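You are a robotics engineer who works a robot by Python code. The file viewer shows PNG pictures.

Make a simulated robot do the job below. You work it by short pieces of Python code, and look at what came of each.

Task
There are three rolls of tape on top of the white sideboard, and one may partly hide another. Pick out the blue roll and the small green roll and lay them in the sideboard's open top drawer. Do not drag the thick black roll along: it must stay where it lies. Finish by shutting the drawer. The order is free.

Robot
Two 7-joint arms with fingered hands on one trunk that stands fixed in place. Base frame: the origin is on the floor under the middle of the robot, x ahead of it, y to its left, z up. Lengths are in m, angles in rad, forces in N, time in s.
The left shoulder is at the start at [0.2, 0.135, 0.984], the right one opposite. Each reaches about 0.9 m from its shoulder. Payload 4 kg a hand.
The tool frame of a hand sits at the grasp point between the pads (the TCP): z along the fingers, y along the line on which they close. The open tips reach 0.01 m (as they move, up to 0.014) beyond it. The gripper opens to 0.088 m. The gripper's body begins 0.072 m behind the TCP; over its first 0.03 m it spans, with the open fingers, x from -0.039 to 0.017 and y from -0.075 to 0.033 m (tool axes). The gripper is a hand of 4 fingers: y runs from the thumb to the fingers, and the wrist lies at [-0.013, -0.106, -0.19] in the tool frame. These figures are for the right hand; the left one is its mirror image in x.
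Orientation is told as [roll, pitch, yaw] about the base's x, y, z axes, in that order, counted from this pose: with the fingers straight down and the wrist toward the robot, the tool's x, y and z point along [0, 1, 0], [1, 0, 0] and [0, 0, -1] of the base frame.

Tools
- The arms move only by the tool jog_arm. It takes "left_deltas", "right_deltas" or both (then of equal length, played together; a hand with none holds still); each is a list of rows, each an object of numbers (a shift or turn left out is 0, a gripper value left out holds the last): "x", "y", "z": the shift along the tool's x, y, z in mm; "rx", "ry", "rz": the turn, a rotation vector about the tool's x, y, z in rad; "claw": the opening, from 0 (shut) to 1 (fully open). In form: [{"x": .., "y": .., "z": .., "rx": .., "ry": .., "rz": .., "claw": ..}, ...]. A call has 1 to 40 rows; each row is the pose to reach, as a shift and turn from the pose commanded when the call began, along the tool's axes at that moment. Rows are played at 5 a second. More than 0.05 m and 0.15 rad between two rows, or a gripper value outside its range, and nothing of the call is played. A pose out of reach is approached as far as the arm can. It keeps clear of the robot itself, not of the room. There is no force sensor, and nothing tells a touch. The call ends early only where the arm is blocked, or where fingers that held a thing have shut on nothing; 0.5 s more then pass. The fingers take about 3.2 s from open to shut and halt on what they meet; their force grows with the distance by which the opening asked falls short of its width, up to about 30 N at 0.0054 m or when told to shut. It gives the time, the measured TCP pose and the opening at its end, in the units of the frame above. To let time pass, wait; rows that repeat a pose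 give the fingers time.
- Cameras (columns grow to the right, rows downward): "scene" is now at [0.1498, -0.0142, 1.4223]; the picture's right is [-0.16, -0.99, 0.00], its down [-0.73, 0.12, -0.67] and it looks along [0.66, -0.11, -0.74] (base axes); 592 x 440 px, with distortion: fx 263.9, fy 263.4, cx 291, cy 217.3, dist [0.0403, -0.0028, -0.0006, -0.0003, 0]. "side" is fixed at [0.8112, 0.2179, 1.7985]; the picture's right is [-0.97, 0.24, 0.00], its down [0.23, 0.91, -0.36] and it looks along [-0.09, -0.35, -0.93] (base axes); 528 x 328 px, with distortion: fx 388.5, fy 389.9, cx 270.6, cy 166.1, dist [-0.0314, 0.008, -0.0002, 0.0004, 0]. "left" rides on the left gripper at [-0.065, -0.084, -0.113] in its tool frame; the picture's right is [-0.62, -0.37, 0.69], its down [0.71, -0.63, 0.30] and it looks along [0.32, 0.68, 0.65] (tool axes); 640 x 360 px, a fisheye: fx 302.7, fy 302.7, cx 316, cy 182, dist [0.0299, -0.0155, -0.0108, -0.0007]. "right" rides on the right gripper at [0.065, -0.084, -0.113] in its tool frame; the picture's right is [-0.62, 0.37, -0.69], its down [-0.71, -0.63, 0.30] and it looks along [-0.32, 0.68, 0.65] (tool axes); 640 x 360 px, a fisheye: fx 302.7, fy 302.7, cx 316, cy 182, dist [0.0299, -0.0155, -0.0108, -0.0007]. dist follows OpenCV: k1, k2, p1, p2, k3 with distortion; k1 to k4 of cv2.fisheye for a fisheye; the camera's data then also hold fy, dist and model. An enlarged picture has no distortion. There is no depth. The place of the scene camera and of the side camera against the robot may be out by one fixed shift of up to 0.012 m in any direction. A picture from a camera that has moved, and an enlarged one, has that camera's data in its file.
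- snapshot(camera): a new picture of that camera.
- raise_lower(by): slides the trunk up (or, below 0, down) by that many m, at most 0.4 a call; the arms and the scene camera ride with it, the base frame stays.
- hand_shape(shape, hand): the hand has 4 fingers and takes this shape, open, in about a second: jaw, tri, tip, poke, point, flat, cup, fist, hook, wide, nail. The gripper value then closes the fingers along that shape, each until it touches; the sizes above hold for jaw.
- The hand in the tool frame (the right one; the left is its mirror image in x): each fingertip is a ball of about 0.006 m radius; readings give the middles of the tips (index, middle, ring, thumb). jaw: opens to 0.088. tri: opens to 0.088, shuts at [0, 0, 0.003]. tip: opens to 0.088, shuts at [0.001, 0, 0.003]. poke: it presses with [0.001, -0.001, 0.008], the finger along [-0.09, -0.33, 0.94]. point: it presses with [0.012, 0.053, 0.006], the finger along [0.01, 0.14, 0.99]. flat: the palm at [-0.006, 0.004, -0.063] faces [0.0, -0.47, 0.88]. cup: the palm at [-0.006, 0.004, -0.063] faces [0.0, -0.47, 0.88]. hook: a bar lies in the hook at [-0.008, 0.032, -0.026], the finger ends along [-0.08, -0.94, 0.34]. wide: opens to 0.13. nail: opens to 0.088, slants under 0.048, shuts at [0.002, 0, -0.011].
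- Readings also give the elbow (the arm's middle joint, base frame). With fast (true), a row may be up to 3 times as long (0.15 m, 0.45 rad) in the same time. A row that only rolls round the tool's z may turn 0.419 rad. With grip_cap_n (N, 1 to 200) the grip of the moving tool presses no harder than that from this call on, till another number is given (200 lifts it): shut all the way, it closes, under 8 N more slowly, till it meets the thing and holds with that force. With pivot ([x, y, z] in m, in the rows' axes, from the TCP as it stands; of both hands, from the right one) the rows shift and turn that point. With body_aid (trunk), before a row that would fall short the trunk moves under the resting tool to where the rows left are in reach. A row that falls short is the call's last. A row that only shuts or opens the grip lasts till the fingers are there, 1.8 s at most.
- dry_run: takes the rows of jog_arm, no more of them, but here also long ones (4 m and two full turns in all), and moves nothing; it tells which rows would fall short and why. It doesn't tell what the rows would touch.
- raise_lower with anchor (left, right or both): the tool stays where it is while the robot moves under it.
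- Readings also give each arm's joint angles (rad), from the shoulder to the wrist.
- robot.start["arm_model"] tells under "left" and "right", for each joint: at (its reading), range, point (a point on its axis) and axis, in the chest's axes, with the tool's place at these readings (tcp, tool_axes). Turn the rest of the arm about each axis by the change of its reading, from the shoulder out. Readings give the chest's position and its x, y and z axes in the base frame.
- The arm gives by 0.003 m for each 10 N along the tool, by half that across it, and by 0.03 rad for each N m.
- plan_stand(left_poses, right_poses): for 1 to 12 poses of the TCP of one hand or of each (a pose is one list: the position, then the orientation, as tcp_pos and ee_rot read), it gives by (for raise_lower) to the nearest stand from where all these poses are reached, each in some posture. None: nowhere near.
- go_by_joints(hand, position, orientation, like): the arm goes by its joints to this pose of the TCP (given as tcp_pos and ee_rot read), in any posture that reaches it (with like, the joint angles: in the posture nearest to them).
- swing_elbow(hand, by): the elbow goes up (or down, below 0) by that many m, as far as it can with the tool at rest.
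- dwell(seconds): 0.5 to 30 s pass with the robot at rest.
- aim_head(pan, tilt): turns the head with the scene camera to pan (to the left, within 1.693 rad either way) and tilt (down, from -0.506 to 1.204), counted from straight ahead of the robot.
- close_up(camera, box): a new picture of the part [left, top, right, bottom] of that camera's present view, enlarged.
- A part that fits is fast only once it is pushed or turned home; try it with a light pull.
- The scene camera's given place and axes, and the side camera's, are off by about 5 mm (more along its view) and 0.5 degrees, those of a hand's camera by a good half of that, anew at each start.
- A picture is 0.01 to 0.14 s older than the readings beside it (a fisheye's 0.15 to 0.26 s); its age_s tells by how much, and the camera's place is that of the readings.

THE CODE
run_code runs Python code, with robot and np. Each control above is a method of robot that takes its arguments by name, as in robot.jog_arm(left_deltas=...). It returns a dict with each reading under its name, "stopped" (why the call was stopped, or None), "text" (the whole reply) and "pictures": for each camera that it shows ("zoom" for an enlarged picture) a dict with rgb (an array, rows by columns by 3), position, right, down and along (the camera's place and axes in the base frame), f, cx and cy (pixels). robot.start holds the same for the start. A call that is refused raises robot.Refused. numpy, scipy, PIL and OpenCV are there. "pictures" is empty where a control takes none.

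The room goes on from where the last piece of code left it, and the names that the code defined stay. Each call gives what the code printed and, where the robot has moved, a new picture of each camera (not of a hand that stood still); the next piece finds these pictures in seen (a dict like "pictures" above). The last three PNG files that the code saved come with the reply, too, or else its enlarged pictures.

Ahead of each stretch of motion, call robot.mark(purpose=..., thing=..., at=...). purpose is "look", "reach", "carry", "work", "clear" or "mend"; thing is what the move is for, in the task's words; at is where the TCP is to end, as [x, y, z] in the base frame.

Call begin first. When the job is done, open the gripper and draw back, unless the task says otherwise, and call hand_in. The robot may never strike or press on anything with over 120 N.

Request:
begin()

```text
The code runs in /workdir/runs/start0.
clock: 0.0
left_tcp_pos: [0.6219, 0.1809, 1.1191]
left_ee_rot: [-0.001, 0.001, 0.0]
left_opening: 0.0873
left_shape: jaw
left_fingertips: [[-0.0042, 0.0489, 0.0024], [0.0082, 0.0502, 0.0034], [0.0224, 0.0498, 0.0], [0.0, -0.0505, 0.001]]
left_joint angles: [0.124, -0.103, -0.058, 1.902, 0.159, 0.709, -0.269]
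left_elbow: [0.1992, 0.1355, 1.3482]
right_tcp_pos: [0.5065, -0.2636, 1.127]
right_ee_rot: [0.0, 0.002, 0.001]
right_opening: 0.0876
right_shape: jaw
right_fingertips: [[0.0056, 0.0491, 0.0016], [-0.0094, 0.0503, 0.0032], [-0.0227, 0.0502, 0.0003], [0.0006, -0.0502, 0.0014]]
right_joint angles: [0.447, -0.318, -0.124, 2.066, 0.391, 0.869, -0.75]
right_elbow: [0.1268, -0.1041, 1.3386]
trunk travel left (down, up): [-0.439, 0.331]
chest position: [0.2005, 0.0012, 0.9841]
chest axes: [[1.0, 0.0004, -0.001], [-0.0004, 1.0, 0.0], [0.001, 0.0, 1.0]]
head pan, tilt: [-0.159, 0.833]
at 0 s; pictures: scene, right, left, side
```

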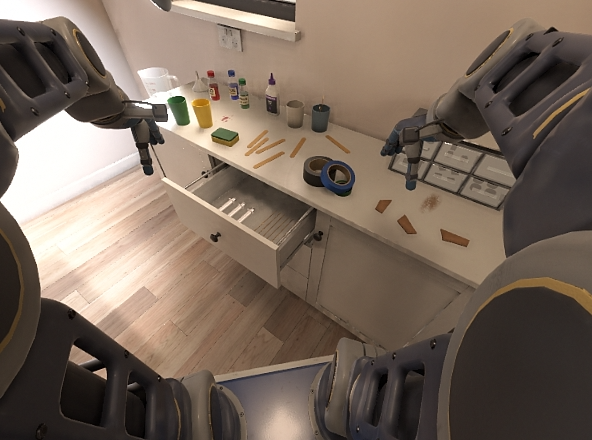

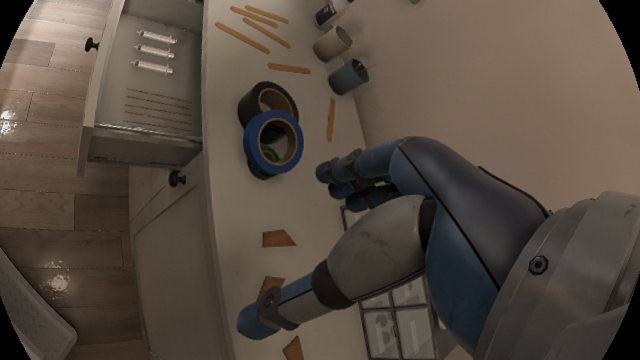

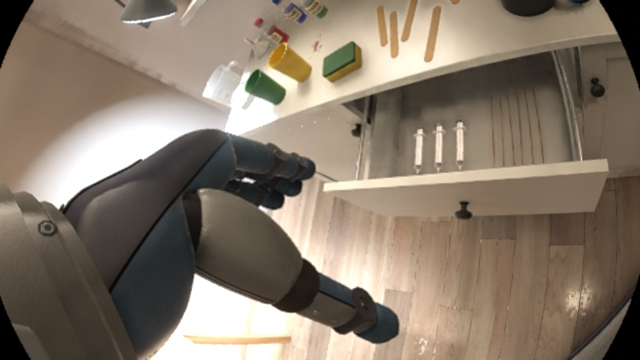

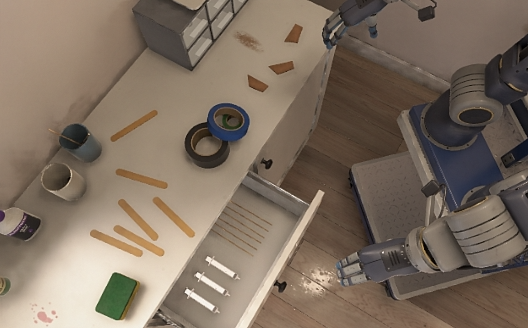

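```python
from PIL import Image
import cv2, json
print(robot.start.keys())
print(robot.start['text'])
print(json.dumps(robot.start['arm_model'],default=str))
for k,p in robot.start['pictures'].items():
    print(k,{a:b for a,b in p.items() if a!='rgb'})
z1=robot.close_up(camera='side',box=[175,90,265,180])['pictures']['zoom']
z2=robot.close_up(camera='scene',box=[290,140,370,210])['pictures']['zoom']
z3=robot.close_up(camera='right',box=[215,70,335,190])['pictures']['zoom']
for z in (z1,z2,z3): print(z['rgb'].shape,{a:b for a,b in z.items() if a!='rgb'})
```

```text
dict_keys(['stopped', 'text', 'clock', 'left_tcp_pos', 'left_ee_rot', 'left_opening', 'left_shape', 'left_fingertips', 'left_joint angles', 'left_elbow', 'right_tcp_pos', 'right_ee_rot', 'right_opening', 'right_shape', 'right_fingertips', 'right_joint angles', 'right_elbow', 'trunk travel left (down, up)', 'chest position', 'chest axes', 'head pan, tilt', 'pictures', 'arm_model'])
clock: 0.0
left_tcp_pos: [0.6219, 0.1809, 1.1191]
left_ee_rot: [-0.001, 0.001, 0.0]
left_opening: 0.0873
left_shape: jaw
left_fingertips: [[-0.0042, 0.0489, 0.0024], [0.0082, 0.0502, 0.0034], [0.0224, 0.0498, 0.0], [0.0, -0.0505, 0.001]]
left_joint angles: [0.124, -0.103, -0.058, 1.902, 0.159, 0.709, -0.269]
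left_elbow: [0.1992, 0.1355, 1.3482]
right_tcp_pos: [0.5065, -0.2636, 1.127]
right_ee_rot: [0.0, 0.002, 0.001]
right_opening: 0.0876
right_shape: jaw
right_fingertips: [[0.0056, 0.0491, 0.0016], [-0.0094, 0.0503, 0.0032], [-0.0227, 0.0502, 0.0003], [0.0006, -0.0502, 0.0014]]
right_joint angles: [0.447, -0.318, -0.124, 2.066, 0.391, 0.869, -0.75]
right_elbow: [0.1268, -0.1041, 1.3386]
trunk travel left (down, up): [-0.439, 0.331]
chest position: [0.2005, 0.0012, 0.9841]
chest axes: [[1.0, 0.0004, -0.001], [-0.0004, 1.0, 0.0], [0.001, 0.0, 1.0]]
head pan, tilt: [-0.159, 0.833]
{"left": {"at": [0.12339, -0.10228, -0.05707, 1.90328, 0.15882, 0.70913, -0.26861], "range": [[-2.16421, 2.16421], [-1.46608, 2.05949], [-2.56563, 2.56563], [0.03491, 2.56563], [-2.86234, 2.86234], [-2.00713, 2.00713], [-3.00197, 3.00197]], "point": [[-0.0009, 0.135, -0.1495], [-0.001, 0.135, 0.0005], [-0.0121, 0.1337, 0.108], [-0.0017, 0.1371, 0.3628], [0.1046, 0.1565, 0.3756], [0.3128, 0.1942, 0.3262], [0.355, 0.1942, 0.2703]], "axis": [[-0.001, 0.0, 1.0], [-0.1231, 0.9924, -0.0001], [0.1023, 0.0125, -0.9947], [-0.1792, 0.9838, -0.006], [-0.9583, -0.1732, 0.2273], [-0.2121, 0.9641, -0.1599], [-0.6026, -0.0002, 0.798]], "slides": [false, false, false, false, false, false, false], "tcp": [0.4189, 0.1816, 0.1365], "tool_axes": [[-0.0004, 1.0, 0.0], [1.0, 0.0004, 0.001], [0.001, 0.0, -1.0]]}, "right": {"at": [0.44733, -0.318, -0.12409, 2.06664, 0.3913, 0.86952, -0.75084], "range": [[-2.16421, 2.16421], [-1.46608, 2.05949], [-2.56563, 2.56563], [0.03491, 2.56563], [-2.86234, 2.86234], [-2.00713, 2.00713], [-3.00197, 3.00197]], "point": [[-0.0009, -0.135, -0.1495], [-0.001, -0.135, 0.0005], [-0.0316, -0.1204, 0.1032], [-0.0735, -0.1055, 0.3542], [0.0167, -0.1635, 0.3724], [0.1981, -0.2767, 0.3337], [0.2403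, -0.2767, 0.2778]], "axis": [[0.001, 0.0, -1.0], [0.4325, 0.9016, 0.0004], [-0.2829, 0.1352, 0.9496], [0.5351, 0.8439, 0.0392], [0.8347, -0.521, -0.1782], [0.5443, 0.7312, 0.4112], [0.6026, 0.0002, -0.798]], "slides": [false, false, false, false, false, false, false], "tcp": [0.3042, -0.2641, 0.144], "tool_axes": [[-0.0003, 1.0, 0.0001], [1.0, 0.0003, 0.001], [0.001, 0.0001, -1.0]]}}
scene {'position': array([ 0.1498, -0.0142,  1.4223]), 'right': array([-1.580e-01, -9.874e-01,  1.000e-04]), 'down': array([-0.7312,  0.1169, -0.672 ]), 'along': array([ 0.6636, -0.1063, -0.7405]), 'f': 263.9, 'cx': 291.0, 'cy': 217.3, 'fy': 263.4, 'dist': array([ 0.0403, -0.0028, -0.0006, -0.0003,  0.    ]), 'model': 'radial', 'age_s': 0.033}
right {'position': array([ 0.424 , -0.1981,  1.239 ]), 'right': array([ 0.3712, -0.6197,  0.6915]), 'down': array([-0.6299, -0.7152, -0.3027]), 'along': array([ 0.6821, -0.3232, -0.6559]), 'f': 302.7, 'cx': 316.0, 'cy': 182.0, 'fy': 302.7, 'dist': array([ 0.0299, -0.0155, -0.0108, -0.0007]), 'model': 'fisheye', 'age_s': 0.241}
left {'position': array([0.5372, 0.1169, 1.2315]), 'right': array([-0.367 , -0.6208, -0.6927]), 'down': array([-0.6309,  0.7134, -0.3051]), 'along': array([ 0.6836,  0.325 , -0.6535]), 'f': 302.7, 'cx': 316.0, 'cy': 182.0, 'fy': 302.7, 'dist': array([ 0.0299, -0.0155, -0.0108, -0.0007]), 'model': 'fisheye', 'age_s': 0.213}
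side {'position': array([0.8112, 0.2179, 1.7985]), 'right': array([-0.9703,  0.2421,  0.    ]), 'down': array([ 0.2258,  0.9052, -0.3601]), 'along': array([-0.0872, -0.3494, -0.9329]), 'f': 388.5, 'cx': 270.6, 'cy': 166.1, 'fy': 389.9, 'dist': array([-0.0314,  0.008 , -0.0002,  0.0004,  0.    ]), 'model': 'radial', 'age_s': 0.03}
(328, 528, 3) {'position': array([0.8112, 0.2179, 1.7985]), 'right': array([-0.9703,  0.2421,  0.    ]), 'down': array([ 0.2258,  0.9052, -0.3601]), 'along': array([-0.0872, -0.3494, -0.9329]), 'f': 1417.8, 'cx': 449.1, 'cy': 277.6, 'age_s': 0.03}
(444, 592, 3) {'position': array([ 0.1498, -0.0142,  1.4223]), 'right': array([-1.580e-01, -9.874e-01,  1.000e-04]), 'down': array([-0.7312,  0.1169, -0.672 ]), 'along': array([ 0.6636, -0.1063, -0.7405]), 'f': 1677.1, 'cx': 49.0, 'cy': 490.0, 'age_s': 0.033}
(640, 640, 3) {'position': array([ 0.424 , -0.1981,  1.239 ]), 'right': array([ 0.3712, -0.6197,  0.6915]), 'down': array([-0.6299, -0.7152, -0.3027]), 'along': array([ 0.6821, -0.3232, -0.6559]), 'f': 1493.7, 'cx': 540.7, 'cy': 599.1, 'age_s': 0.241}
at 0 s; pictures: 002_zoom.png, 003_zoom.png, 004_zoom.png
```

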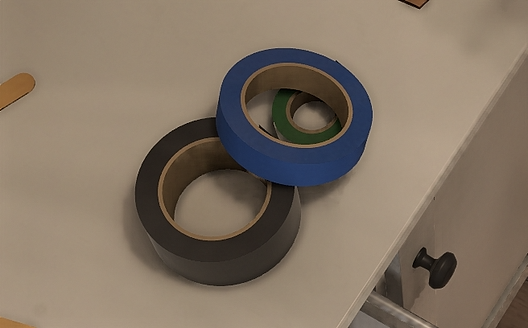

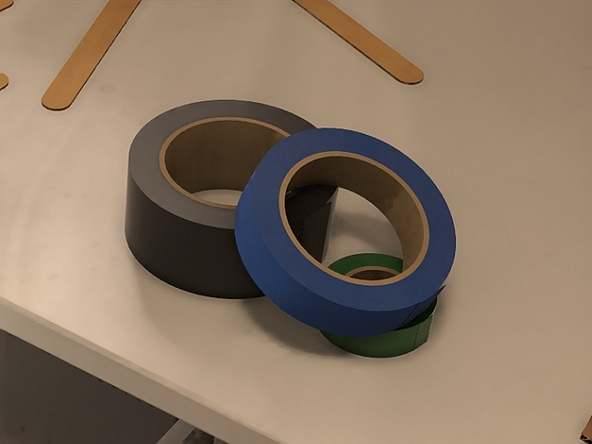

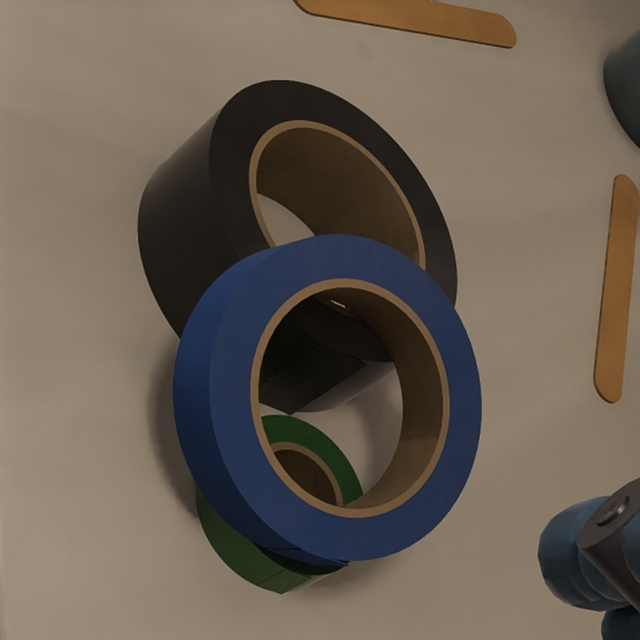

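```python
from scipy.spatial.transform import Rotation as Rot
from scipy.optimize import least_squares
np.set_printoptions(precision=4,suppress=True,linewidth=150)
def camR(p): 
    R=np.array([p['right'],p['down'],p['along']]); U,S,V=np.linalg.svd(R); return U@V
def K(p): return np.array([[p['f'],0,p['cx']],[0,p.get('fy',p['f']),p['cy']],[0,0,1.]])
def ray(p,uv):
    uv=np.array(uv,float).reshape(-1,1,2)
    m=p.get('model')
    if m=='fisheye': n=cv2.fisheye.undistortPoints(uv,K(p),np.array(p['dist']))
    elif m=='radial': n=cv2.undistortPoints(uv,K(p),np.array(p['dist']))
    else: n=cv2.undistortPoints(uv,K(p),None)
    n=n.reshape(-1,2); d=np.c_[n,np.ones(len(n))]@camR(p)
    d/=np.linalg.norm(d,axis=1)[:,None]
    return d
def proj(p,X):
    X=np.array(X,float).reshape(-1,3); c=(X-p['position'])@camR(p).T
    m=p.get('model'); z=np.zeros(3)
    if m=='fisheye': u,_=cv2.fisheye.projectPoints(c.reshape(-1,1,3),z,z,K(p),np.array(p['dist']))
    elif m=='radial': u,_=cv2.projectPoints(c,z,z,K(p),np.array(p['dist']))
    else: u,_=cv2.projectPoints(c,z,z,K(p),None)
    return u.reshape(-1,2)
def onz(p,uv,z):
    d=ray(p,uv); t=(z-p['position'][2])/d[:,2]; return p['position']+d*t[:,None]
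def tri(obs):
    A=np.zeros((3,3));b=np.zeros(3)
    for p,uv in obs:
        d=ray(p,uv)[0];M=np.eye(3)-np.outer(d,d);A+=M;b+=M@p['position']
    X=np.linalg.solve(A,b)
    return X,[float(np.round(np.linalg.norm(np.cross(X-p['position'],ray(p,uv)[0])),4)) for p,uv in obs]
S0=robot.start['pictures']
def zoom(c,box): return robot.close_up(camera=c,box=box)['pictures']['zoom']
def save(p,name,s=1):
    im=p['rgb'] if isinstance(p,dict) else p
    im=np.asarray(im).astype(np.uint8)
    if s!=1: im=cv2.resize(im,None,fx=s,fy=s,interpolation=cv2.INTER_CUBIC)
    Image.fromarray(im).save(name)
print('blue top c',tri([(z1,(296,105)),(z2,(355,218)),(z3,(350,398))]))
print('black top c',tri([(z1,(215,188)),(z2,(232,162)),(z3,(337,215))]))
d1=zoom('side',[130,150,340,328]); d2=zoom('scene',[150,140,340,300]); d3=zoom('left',[310,30,630,240])
for z in (d1,d2,d3): print(z['rgb'].shape,{a:b for a,b in z.items() if a!='rgb'})
save(d1,'a.png',2);save(d2,'b.png',2);save(d3,'c.png',2)
```

```text
blue top c (array([ 0.7995, -0.2789,  0.877 ]), [0.006, 0.0012, 0.0055])
black top c (array([ 0.8696, -0.2324,  0.8663]), [0.0065, 0.0021, 0.0052])
(328, 528, 3) {'position': array([0.8112, 0.2179, 1.7985]), 'right': array([-0.9703,  0.2421,  0.    ]), 'down': array([ 0.2258,  0.9052, -0.3601]), 'along': array([-0.0872, -0.3494, -0.9329]), 'f': 712.9, 'cx': 330.1, 'cy': 29.4, 'age_s': 0.03}
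(444, 592, 3) {'position': array([ 0.1498, -0.0142,  1.4223]), 'right': array([-0.158 , -0.9874,  0.0001]), 'down': array([-0.7312,  0.1169, -0.672 ]), 'along': array([ 0.6636, -0.1063, -0.7405]), 'f': 734.6, 'cx': 421.8, 'cy': 214.3, 'age_s': 0.033}
(640, 640, 3) {'position': array([0.5372, 0.1169, 1.2315]), 'right': array([-0.367 , -0.6208, -0.6927]), 'down': array([-0.6309,  0.7134, -0.3051]), 'along': array([ 0.6836,  0.325 , -0.6535]), 'f': 259.5, 'cx': 83.3, 'cy': 556.4, 'age_s': 0.213}
at 0 s; pictures: a.png, b.png, c.png
```

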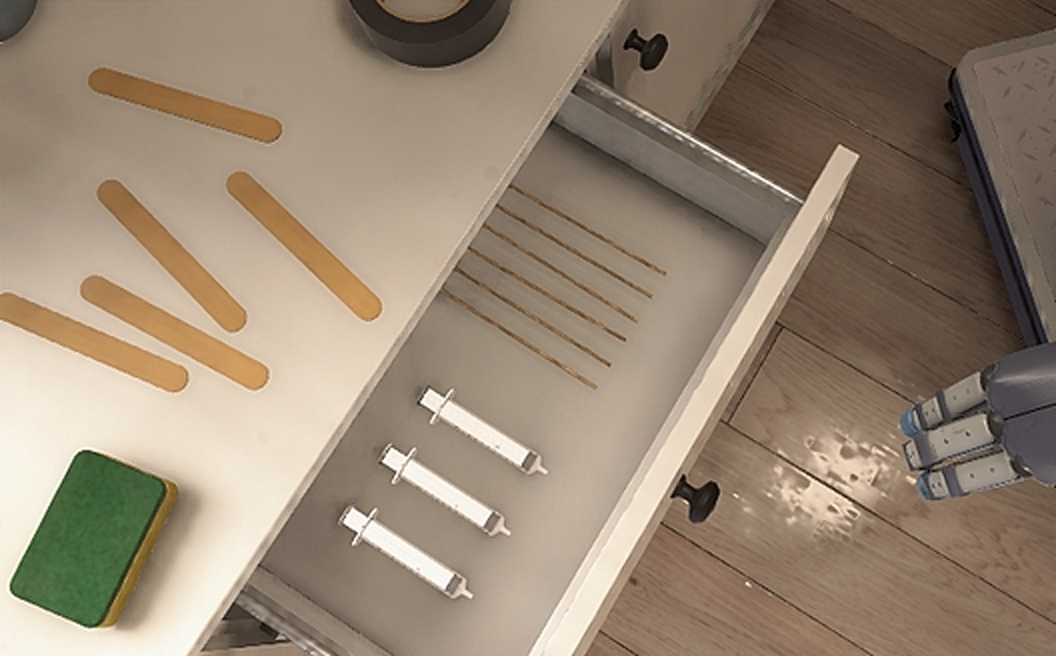

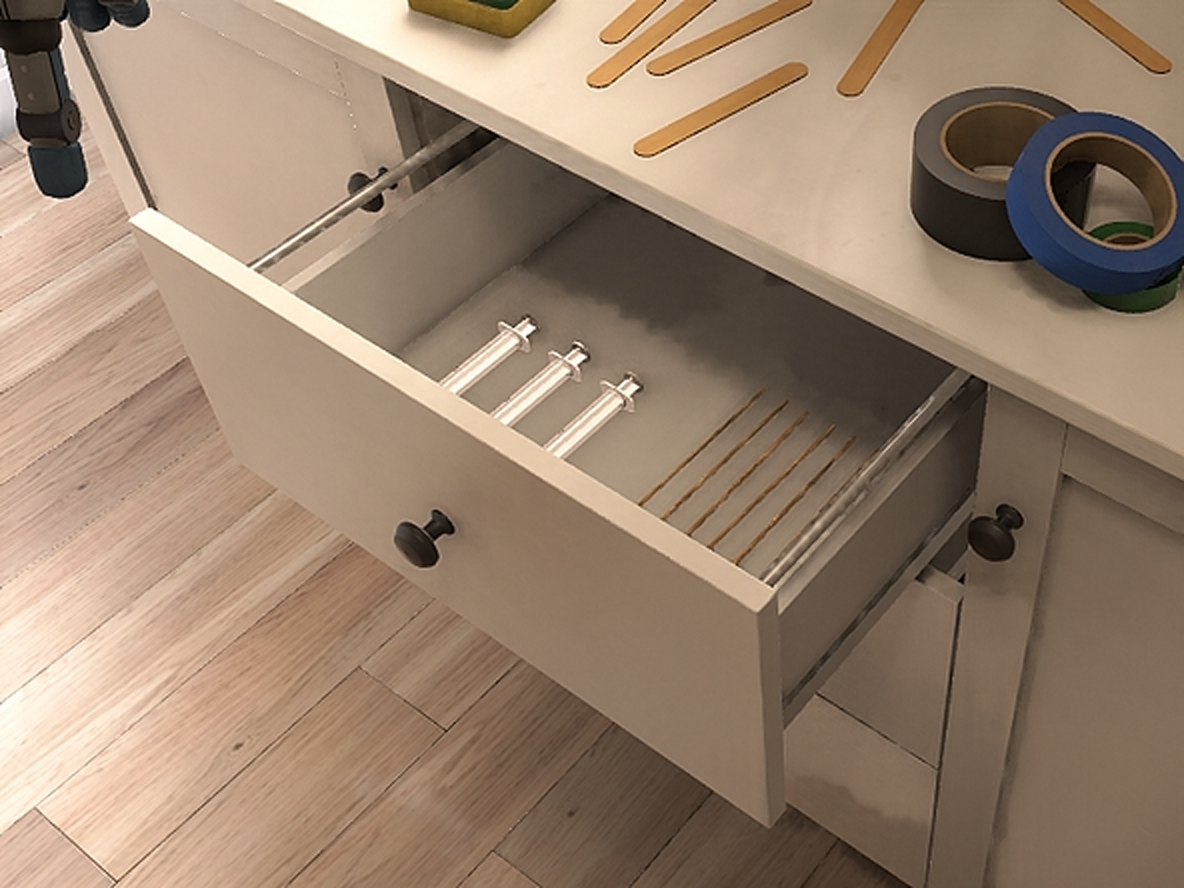

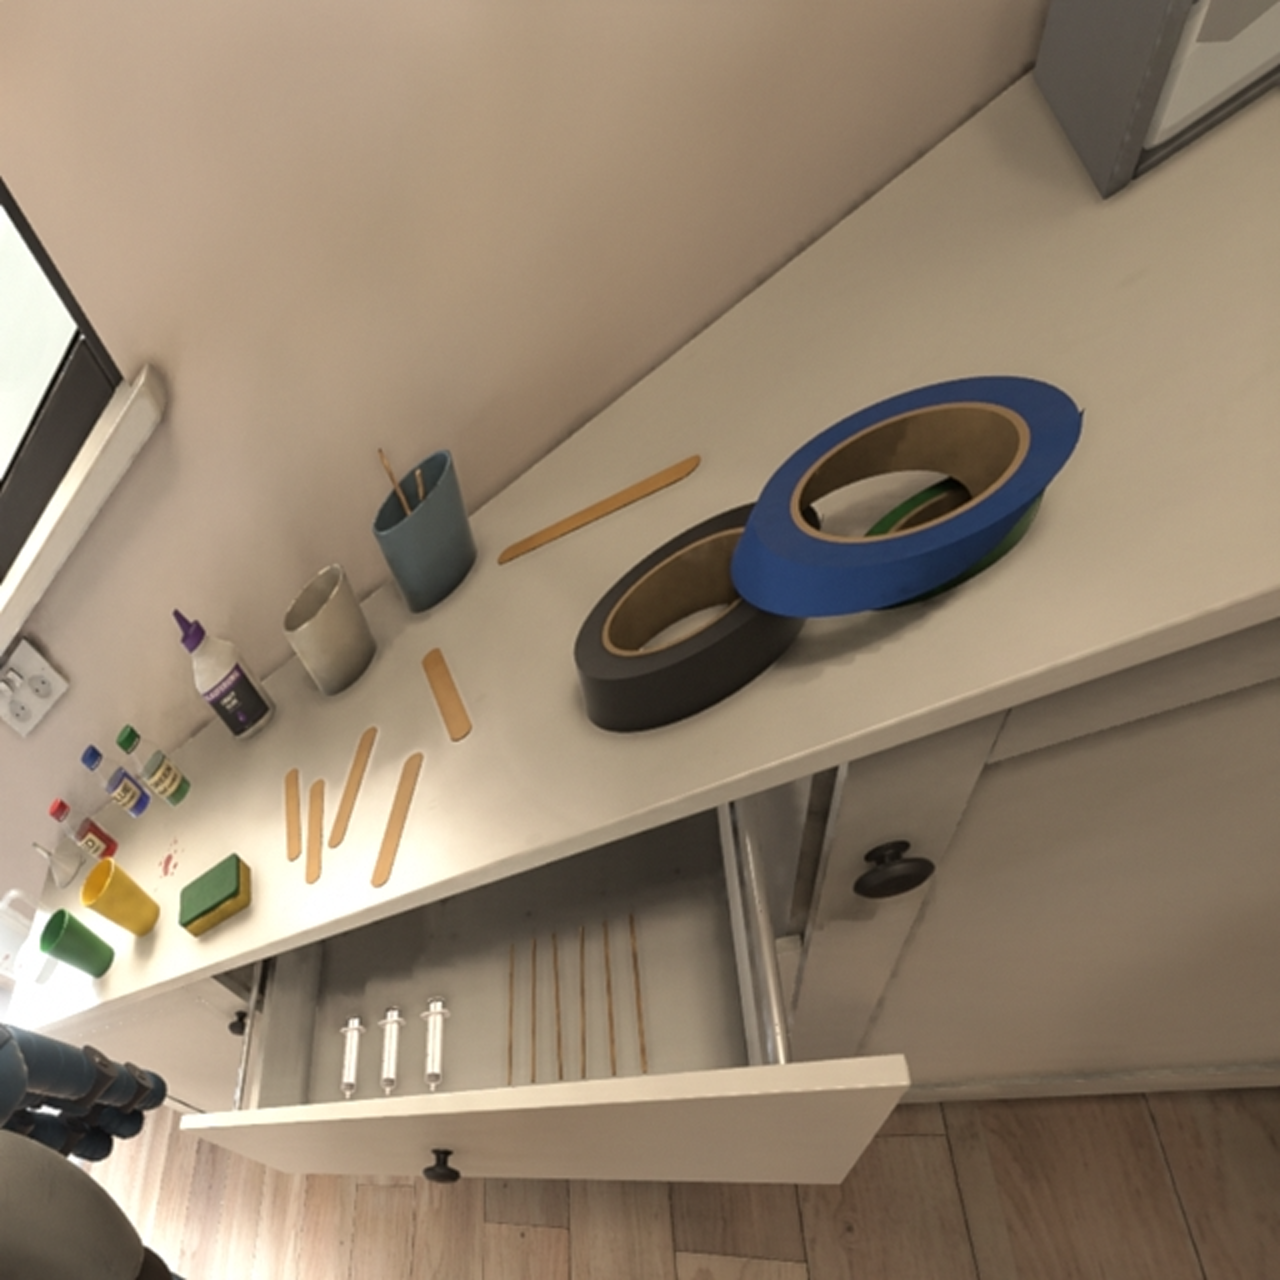

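```python
d4=zoom('right',[70,0,330,200]); d5=zoom('left',[370,0,560,225]); d6=zoom('side',[100,0,340,200])
for z in (d4,d5,d6): print(z['rgb'].shape,z['f'],z['cx'],z['cy'])
save(d4,'a.png',2);save(d5,'b.png',2);save(d6,'c.png',2)
```

```text
(640, 640, 3) 481.9 614.6 528.8
(640, 640, 3) 571.9 -91.2 535.6
(328, 528, 3) 633.7 347.7 272.8
at 0 s; pictures: a.png, b.png, c.png
```

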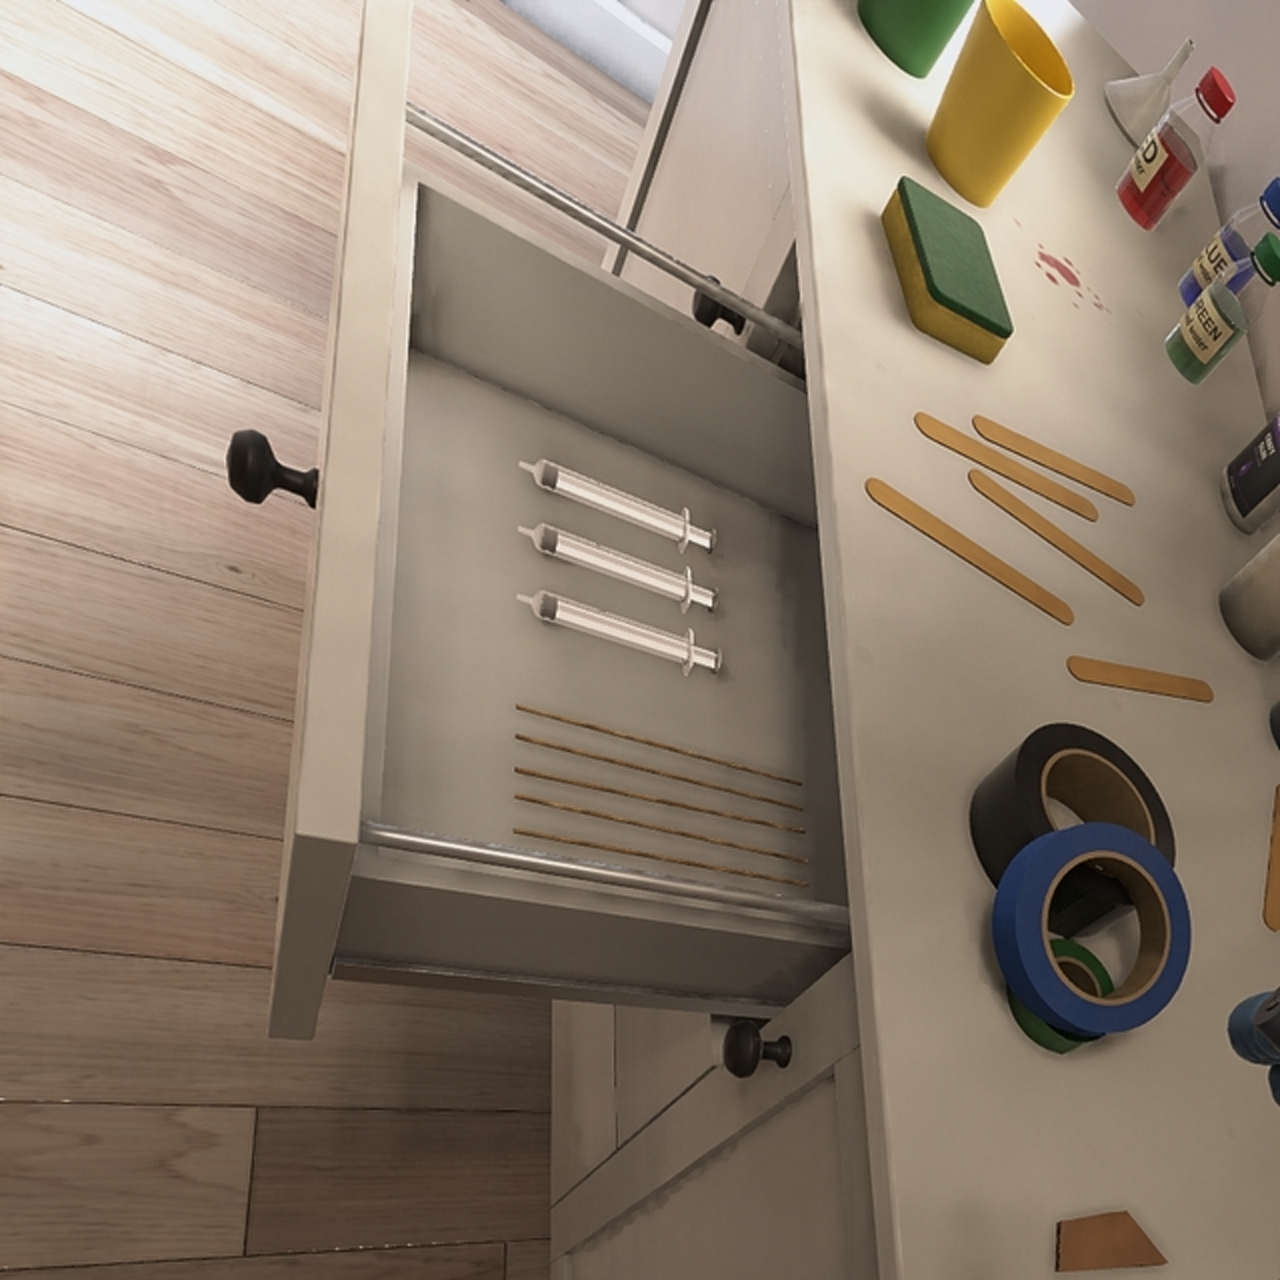

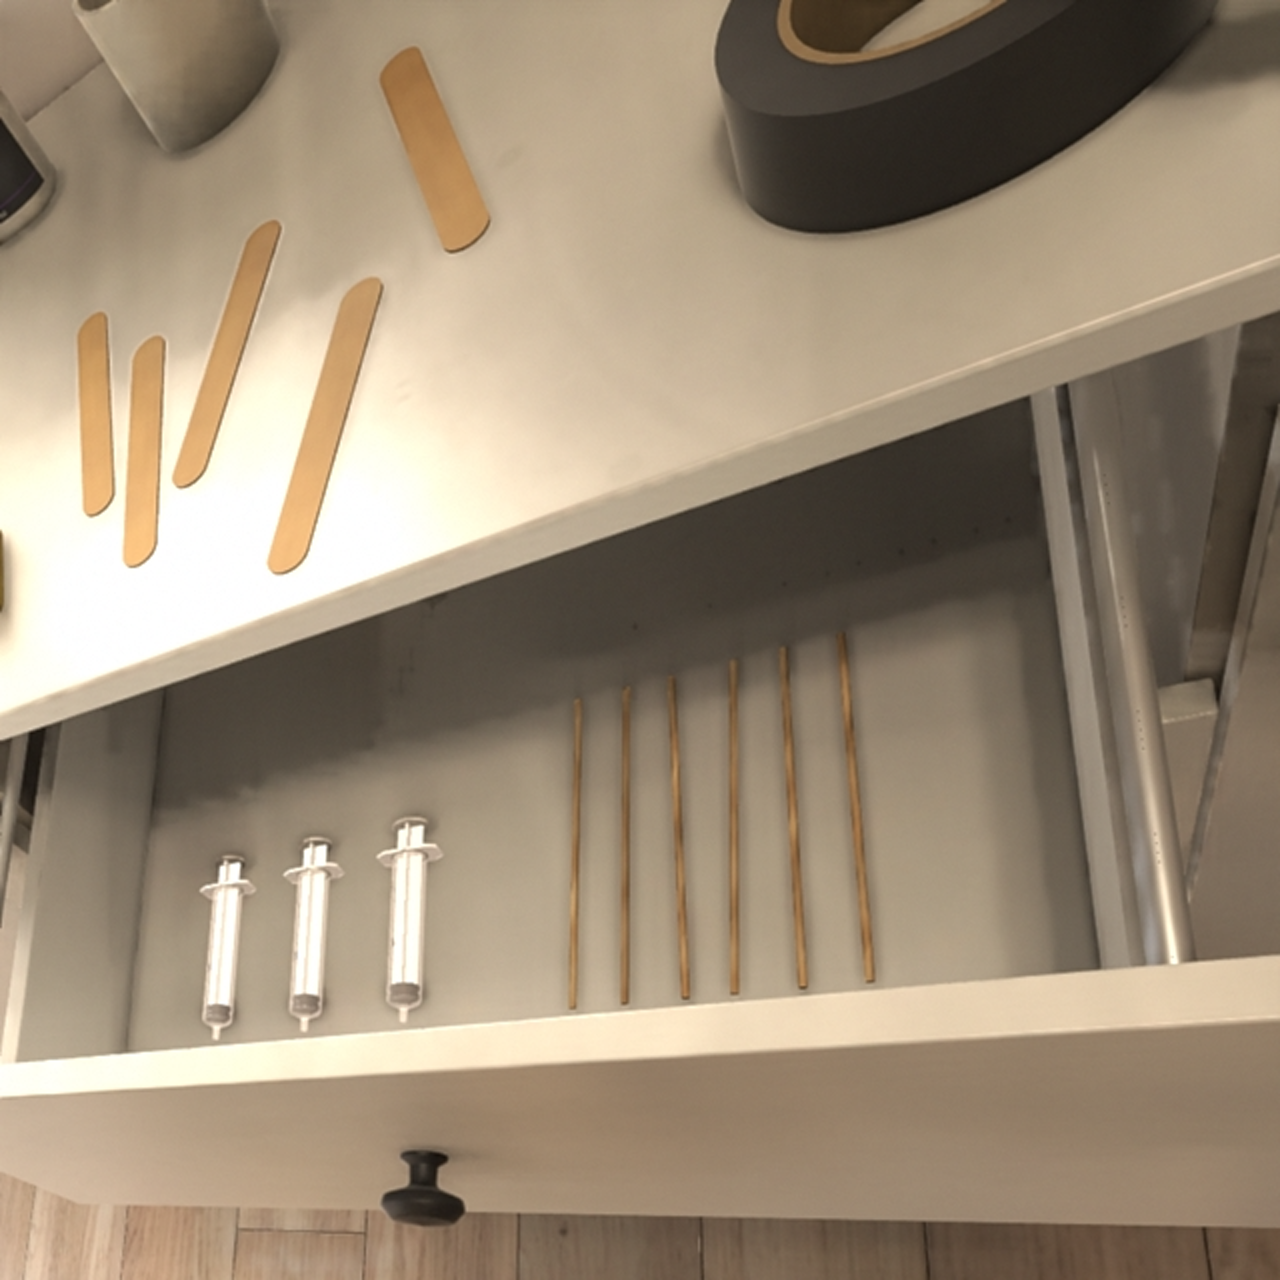

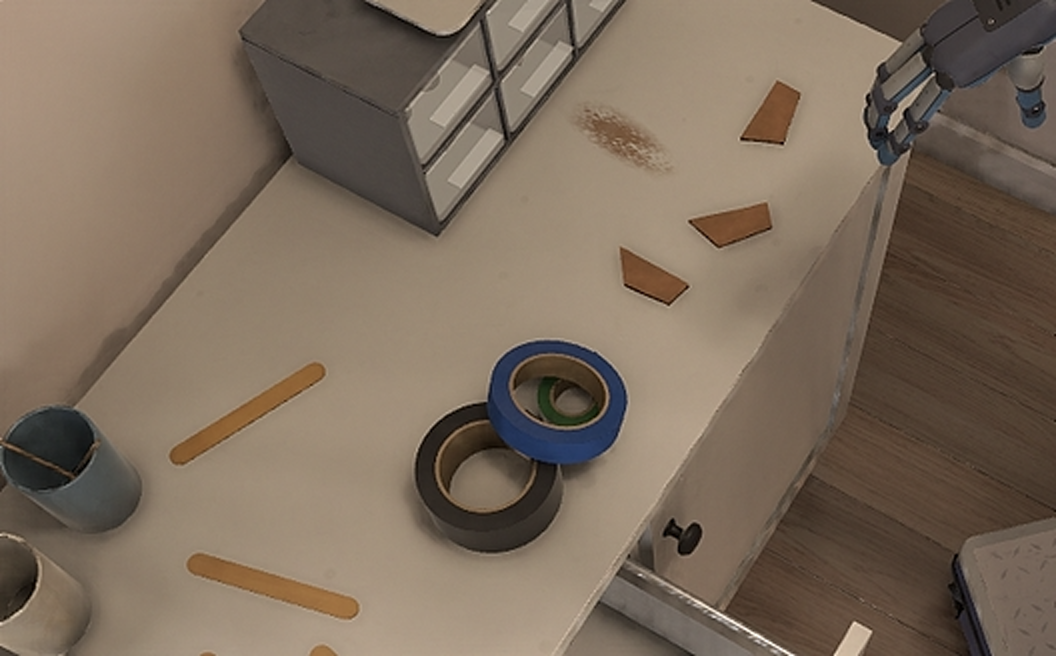

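```python
h=lambda u,v:((u+.5)/2-.5,(v+.5)/2-.5)
views={'d1':(d1,'side'),'d2':(d2,'scene'),'d3':(d3,'left'),'d4':(d4,'right'),'d5':(d5,'left'),'d6':(d6,'side')}
L={
'A0':dict(d1=(231,176),d2=(806,67),d4=(1072,620),d5=(372,278)),
'A1':dict(d1=(378,316),d2=(636,151),d4=(868,482),d5=(283,572)),
'B0':dict(d1=(89,78),d4=(1213,692),d5=(398,53)),
'B1':dict(d1=(282,132),d4=(1067,668),d5=(470,244),d2=(846,95)),
'C0':dict(d1=(102,183),d4=(1142,601),d5=(271,222)),
'C1':dict(d1=(241,328),d4=(970,473),d5=(184,487),d2=(648,70)),
'D0':dict(d1=(83,284),d4=(1096,515),d5=(151,337)),
'D1':dict(d1=(266,380),d4=(916,416),d5=(138,566),d2=(591,85)),
's1':dict(d1=(548,473),d4=(517,597),d5=(404,1021)),
's2':dict(d1=(510,535),d4=(518,528),d5=(304,1031)),
's3':dict(d1=(473,597),d4=(519,464),d5=(216,1039)),
's1b':dict(d1=(423,396),d4=(719,661),d5=(411,821),d2=(633,378)),
's3b':dict(d1=(343,515),d4=(714,541),d5=(231,859),d2=(530,321)),
'fro':dict(d1=(858,156),d2=(758,613),d4=(296,836),d3=(910,1085)),
'fri':dict(d1=(839,145),d2=(776,592),d4=(358,843),d3=(903,1055)),
'flo':dict(d2=(130,219),d3=(181,1129)),
'fli':dict(d2=(152,208),d3=(186,1117)),
'fbr':dict(d2=(770,827),d4=(270,1036),d3=(840,1183)),
'l1':dict(d6=(621,247),d4=(1167,1262)),
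'l2':dict(d6=(689,286),d4=(1058,1270)),
'l3':dict(d6=(669,303),d4=(1059,1221)),
'l4':dict(d6=(623,284),d4=(1127,1210)),
'k1':dict(d1=(666,274),d5=(870,981)),
'k2':dict(d1=(652,297),d5=(803,988),d4=(514,831)),
'k4':dict(d1=(626,340),d5=(686,998),d4=(515,770)),
'k6':dict(d1=(597,388),d5=(573,1008),d4=(516,707)),
'k2b':dict(d5=(784,646),d2=(855,437),d4=(808,884)),
'k4b':dict(d5=(672,677),d2=(808,412),d4=(805,831)),
'k6b':dict(d5=(577,699),d2=(765,390),d4=(802,784)),
'box':dict(d6=(438,236),d3=(1105,198)),
'knob':dict(d1=(704,501),d2=(416,545),d4=(250,466),d5=(423,1206)),
'knobR':dict(d1=(651,51),d2=(991,539),d4=(742,1049),d3=(893,877)),
}
cams=['scene','side','left','right']
def corr(p,c):
    q=dict(p); R=Rot.from_rotvec(c[3:]).as_matrix()
    q['position']=p['position']+c[:3]
    for k in('right','down','along'): q[k]=R@p[k]
    return q
names=list(L)
X0=np.array([tri([(views[v][0],h(*uv)) for v,uv in L[n].items()])[0] for n in names])
top=['A0','A1','B0','B1','C0','C1','D0','D1']
def res(x):
    C=x[:24].reshape(4,6); X=x[24:].reshape(-1,3); r=[]
    P={v:corr(p,C[cams.index(c)]) for v,(p,c) in views.items()}
    for n,Xi in zip(names,X):
        for v,uv in L[n].items():
            r+=list((proj(P[v],Xi)[0]-h(*uv))/0.7)
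    for i,c in enumerate(cams):
        s=(0.008,0.009) if i<2 else (0.003,0.005)
        r+=list(C[i,:3]/s[0])+list(C[i,3:]/s[1])
    zt=np.array([X[names.index(n),2] for n in top]); r+=list((zt-zt.mean())/0.0005)
    zt=np.array([X[names.index(n),2] for n in names if n[0]=='k' and n[1]!='n']); r+=list((zt-zt.mean())/0.0005)
    zt=np.array([X[names.index(n),2] for n in ['fro','fri','flo','fli']]); r+=list((zt-zt.mean())/0.0005)
    r+=list((X[names.index('fro'),:2]-X[names.index('fbr'),:2])/0.0005)
    return np.array(r)
sol=least_squares(res,np.r_[np.zeros(24),X0.ravel()],loss='soft_l1',x_scale=0.01)
C=sol.x[:24].reshape(4,6); LX=dict(zip(names,sol.x[24:].reshape(-1,3)))
print(C, np.sqrt(np.mean(sol.fun**2)))
for n in names: print(n,LX[n])
CC=dict(zip(cams,C))
```

```text
[[ 0.0034  0.0047 -0.0023 -0.0123  0.0048  0.0029]
 [-0.0037  0.004  -0.001   0.0036  0.0017 -0.0009]
 [ 0.0022 -0.0004 -0.0022  0.0056  0.0022 -0.0032]
 [-0.0021 -0.0007  0.0033 -0.0015 -0.0026  0.0045]] 0.5595172457738622
A0 [ 1.0306 -0.1281  0.8211]
A1 [ 0.9488 -0.0036  0.8214]
B0 [ 1.1221 -0.2278  0.8214]
B1 [ 0.9927 -0.1501  0.8212]
C0 [ 1.1205 -0.1438  0.8211]
C1 [ 1.0406 -0.0178  0.8212]
D0 [ 1.1417 -0.0758  0.8212]
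D1 [1.0293 0.0231 0.8213]
s1 [0.8695 0.1034 0.5981]
s2 [0.9088 0.143  0.5976]
s3 [0.9469 0.1815 0.5978]
s1b [0.9557 0.0177 0.6018]
s3b [1.0351 0.0956 0.5989]
fro [ 0.5891 -0.0413  0.7955]
fri [ 0.6013 -0.0526  0.7957]
flo [0.957  0.3268 0.7956]
fli [0.9659 0.3141 0.7956]
fbr [ 0.5892 -0.0413  0.5613]
l1 [ 0.7103 -0.4349  0.826 ]
l2 [ 0.6604 -0.3816  0.8241]
l3 [ 0.6816 -0.3676  0.8239]
l4 [ 0.717  -0.3977  0.824 ]
k1 [ 0.7366 -0.0327  0.591 ]
k2 [ 0.7523 -0.0166  0.5909]
k4 [0.7826 0.0137 0.5909]
k6 [0.8153 0.0465 0.5909]
k2b [ 0.8809 -0.1432  0.5911]
k4b [ 0.9121 -0.111   0.5909]
k6b [ 0.9421 -0.0817  0.5909]
box [ 0.8693 -0.486   0.8235]
knob [0.7549 0.1608 0.6782]
knobR [ 0.7055 -0.2008  0.6792]
at 0 s; pictures: none, as the robot has not moved
```

```python
ea=np.array([1,1,0])/2**.5; en=np.array([1,-1,0])/2**.5; ez=np.array([0,0,1.])
B=np.array([en,ea,ez])   # sideboard frame (n into it, a to left, z)
tos=lambda X:np.array(X)@B.T
tob=lambda s:np.array(s)@B
for n in names: print(n,tos(LX[n]))
P={v:corr(p,CC[c]) for v,(p,c) in views.items()}
Z1,Z2,Z3=corr(z1,CC['side']),corr(z2,CC['scene']),corr(z3,CC['right'])
print('top edge',tos(onz(P['d1'],[h(620,5),h(205,640)],0.82)),tos(onz(P['d5'],[h(0,712),h(1275,255)],0.82)))
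print('floor left edge',tos(onz(P['d4'],[h(412,348),h(812,527)],0.589)),tos(onz(P['d5'],[h(128,1050),h(163,690)],0.589)),tos(onz(P['d2'],[h(400,353),h(610,195)],0.589)))
print('floor right edge',tos(onz(P['d1'],[h(556,123),h(765,246)],0.589)))
print('floor front edge',tos(onz(P['d4'],[h(410,350),h(382,815)],0.589)))
def circ(c,nrm,r,N=200):
    nrm=nrm/np.linalg.norm(nrm); u=np.cross(nrm,[1,0,0.]);u/=np.linalg.norm(u);v=np.cross(nrm,u)
    t=np.linspace(0,2*np.pi,N);return c+r*(np.outer(np.cos(t),u)+np.outer(np.sin(t),v))
def rad_err(p,pts,c,nrm,r):
    d=ray(p,pts);t=((c-p['position'])@nrm)/(d@nrm);X=p['position']+d*t[:,None]
    return np.linalg.norm(X-c,axis=1)-r
# blue: top outer, top core-outer, bottom outer
obsB={'to':[(Z3,[(345,234),(481,400),(420,270),(460,320),(450,505),(400,548),(209,390),(230,300),(225,470),(280,535)]),
            (Z2,[(330,127),(456,235),(420,165),(380,309),(430,293),(254,200),(285,265),(280,143)]),
            (Z1,[(280,48),(372,115),(219,95),(310,164),(245,58),(350,75),(250,148)])],
      'co':[(Z3,[(350,279),(449,400),(350,517),(251,395)]),(Z2,[(335,151),(429,235),(372,286),(279,200)]),(Z1,[(288,63),(353,112),(305,147),(241,100)])],
      'bo':[(Z3,[(174,395),(190,315),(195,485),(230,528)]),(Z2,[(235,225),(260,285),(310,324),(360,336)]),(Z1,[(300,186),(250,172),(340,177),(222,143)])]}
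def fb(x):
    c=x[:3];nrm=np.array([x[3],x[4],1]);nrm/=np.linalg.norm(nrm);r=[]
    for p,pts in obsB['to']: r+=list(rad_err(p,pts,c,nrm,x[5]))
    for p,pts in obsB['co']: r+=list(rad_err(p,pts,c,nrm,x[6]))
    for p,pts in obsB['bo']: r+=list(rad_err(p,pts,c-nrm*x[7],nrm,x[5]))
    return np.array(r)
s=least_squares(fb,[.8,-.279,.877,-.2,-.2,.055,.04,.024]);print(s.x,np.std(s.fun));xb=s.x
nb=np.array([xb[3],xb[4],1]);nb/=np.linalg.norm(nb);print(nb,np.degrees(np.arccos(nb[2])),tos(nb),tos(xb[:3]))
obsK={'to':[(Z3,[(280,80),(457,280),(209,160),(380,130)]),(Z2,[(225,99),(129,160),(220,227),(160,208)]),(Z1,[(135,195),(210,259),(290,205),(180,126)])],
      'co':[(Z3,[(300,120),(249,180),(425,255)]),(Z2,[(225,117),(159,160),(230,208)]),(Z1,[(158,192),(212,240),(272,187),(210,138)])],
      'bo':[(Z3,[(138,230),(165,315)]),(Z2,[(240,298),(160,278),(130,245)]),(Z1,[(222,286),(280,262),(175,272)])]}
def fk(x):
    c=x[:3];nrm=ez;r=[]
    for p,pts in obsK['to']: r+=list(rad_err(p,pts,c,nrm,x[3]))
    for p,pts in obsK['co']: r+=list(rad_err(p,pts,c,nrm,x[4]))
    for p,pts in obsK['bo']: r+=list(rad_err(p,pts,c-nrm*x[5],nrm,x[3]))
    return np.array(r)
s=least_squares(fk,[.87,-.23,.868,.055,.04,.048]);print(s.x,np.std(s.fun),tos(s.x[:3]));xk=s.x
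obsG={'to':[(Z3,[(280,415),(330,438),(360,490)]),(Z2,[(370,252),(335,263),(400,256)]),(Z1,[(272,112),(285,138),(280,92)])],
      'co':[(Z3,[(285,442),(325,464),(343,498)]),(Z2,[(372,266),(348,272)]),(Z1,[(286,112),(312,134),(332,125)])],
      'bo':[(Z3,[(215,555),(200,520),(250,582)]),(Z2,[(380,357),(345,350),(410,350)])]}
def fg(x):
    c=x[:3];nrm=ez;r=[]
    for p,pts in obsG['to']: r+=list(rad_err(p,pts,c,nrm,x[3]))
    for p,pts in obsG['co']: r+=list(rad_err(p,pts,c,nrm,x[4]))
    for p,pts in obsG['bo']: r+=list(rad_err(p,pts,c-nrm*x[5],nrm,x[3]))
    return np.array(r)
s=least_squares(fg,[.78,-.31,.838,.03,.018,.018]);print(s.x,np.std(s.fun),tos(s.x[:3]));xg=s.x
def draw(p,curves,name,sc=2):
    im=cv2.resize(np.ascontiguousarray(p['rgb']).astype(np.uint8),None,fx=sc,fy=sc,interpolation=cv2.INTER_CUBIC)
    for cv,col in curves:
        u=(proj(p,cv)+.5)*sc-.5
        if len(u)==1: cv2.circle(im,tuple(int(a) for a in u[0]),4,col,1)
        else: cv2.polylines(im,[np.round(u*16).astype(np.int32)],False,col,1,cv2.LINE_AA,4)
    Image.fromarray(im).save(name)
cur=[(circ(xb[:3],nb,xb[5]),(0,255,255)),(circ(xb[:3],nb,xb[6]),(0,255,255)),(circ(xb[:3]-nb*xb[7],nb,xb[5]),(0,255,255)),
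(circ(xk[:3],ez,xk[3]),(255,0,0)),(circ(xk[:3]-ez*xk[5],ez,xk[3]),(255,0,0)),(circ(xg[:3],ez,xg[3]),(255,255,0)),(circ(xg[:3]-ez*xg[5],ez,xg[3]),(255,255,0))]
draw(Z1,cur,'a.png');draw(Z2,cur,'b.png');draw(P['d3'],cur,'c.png')
```

```text
A0 [0.8193 0.6382 0.8211]
A1 [0.6735 0.6683 0.8214]
B0 [0.9545 0.6324 0.8214]
B1 [0.8081 0.5958 0.8212]
C0 [0.894  0.6906 0.8211]
C1 [0.7484 0.7232 0.8212]
D0 [0.861  0.7537 0.8212]
D1 [0.7115 0.7441 0.8213]
s1 [0.5417 0.688  0.5981]
s2 [0.5415 0.7437 0.5976]
s3 [0.5412 0.7979 0.5978]
s1b [0.6633 0.6883 0.6018]
s3b [0.6644 0.7995 0.5989]
fro [0.4458 0.3874 0.7955]
fri [0.4624 0.3879 0.7957]
flo [0.4457 0.9078 0.7956]
fli [0.4609 0.9051 0.7956]
fbr [0.4458 0.3874 0.5613]
l1 [0.8098 0.1947 0.826 ]
l2 [0.7368 0.1971 0.8241]
l3 [0.7419 0.2221 0.8239]
l4 [0.7882 0.2258 0.824 ]
k1 [0.544  0.4978 0.591 ]
k2 [0.5437 0.5203 0.5909]
k4 [0.5437 0.5631 0.5909]
k6 [0.5436 0.6094 0.5909]
k2b [0.7242 0.5216 0.5911]
k4b [0.7234 0.5665 0.5909]
k6b [0.7239 0.6084 0.5909]
box [0.9584 0.271  0.8235]
knob [0.4201 0.6475 0.6782]
knobR [0.6409 0.3569 0.6792]
top edge [[0.6524 0.3845 0.82  ]
 [0.6492 0.8934 0.82  ]] [[0.6531 0.8205 0.82  ]
 [0.6551 0.3962 0.82  ]]
floor left edge [[0.4838 0.8664 0.589 ]
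 [0.7481 0.8686 0.589 ]] [[0.542  0.8651 0.589 ]
 [0.8212 0.8692 0.589 ]] [[0.5822 0.8653 0.589 ]
 [0.8293 0.8655 0.589 ]]
floor right edge [[0.6979 0.4302 0.589 ]
 [0.483  0.4317 0.589 ]]
floor front edge [[0.4829 0.8639 0.589 ]
 [0.4829 0.5152 0.589 ]]
[ 0.795  -0.275   0.8814 -0.3167 -0.2019  0.0555  0.0408  0.025 ] 0.0007055565003436325
[-0.2965 -0.189   0.9361] 20.586289906973224 [-0.076  -0.3433  0.9361] [0.7566 0.3677 0.8814]
[ 0.8656 -0.2302  0.8681  0.057   0.0407  0.0475] 0.0006461455010386876 [0.7749 0.4493 0.8681]
[ 0.783  -0.2904  0.84    0.0309  0.0204  0.0186] 0.0007423493545326107 [0.759  0.3484 0.84  ]
at 0 s; pictures: a.png, b.png, c.png
```

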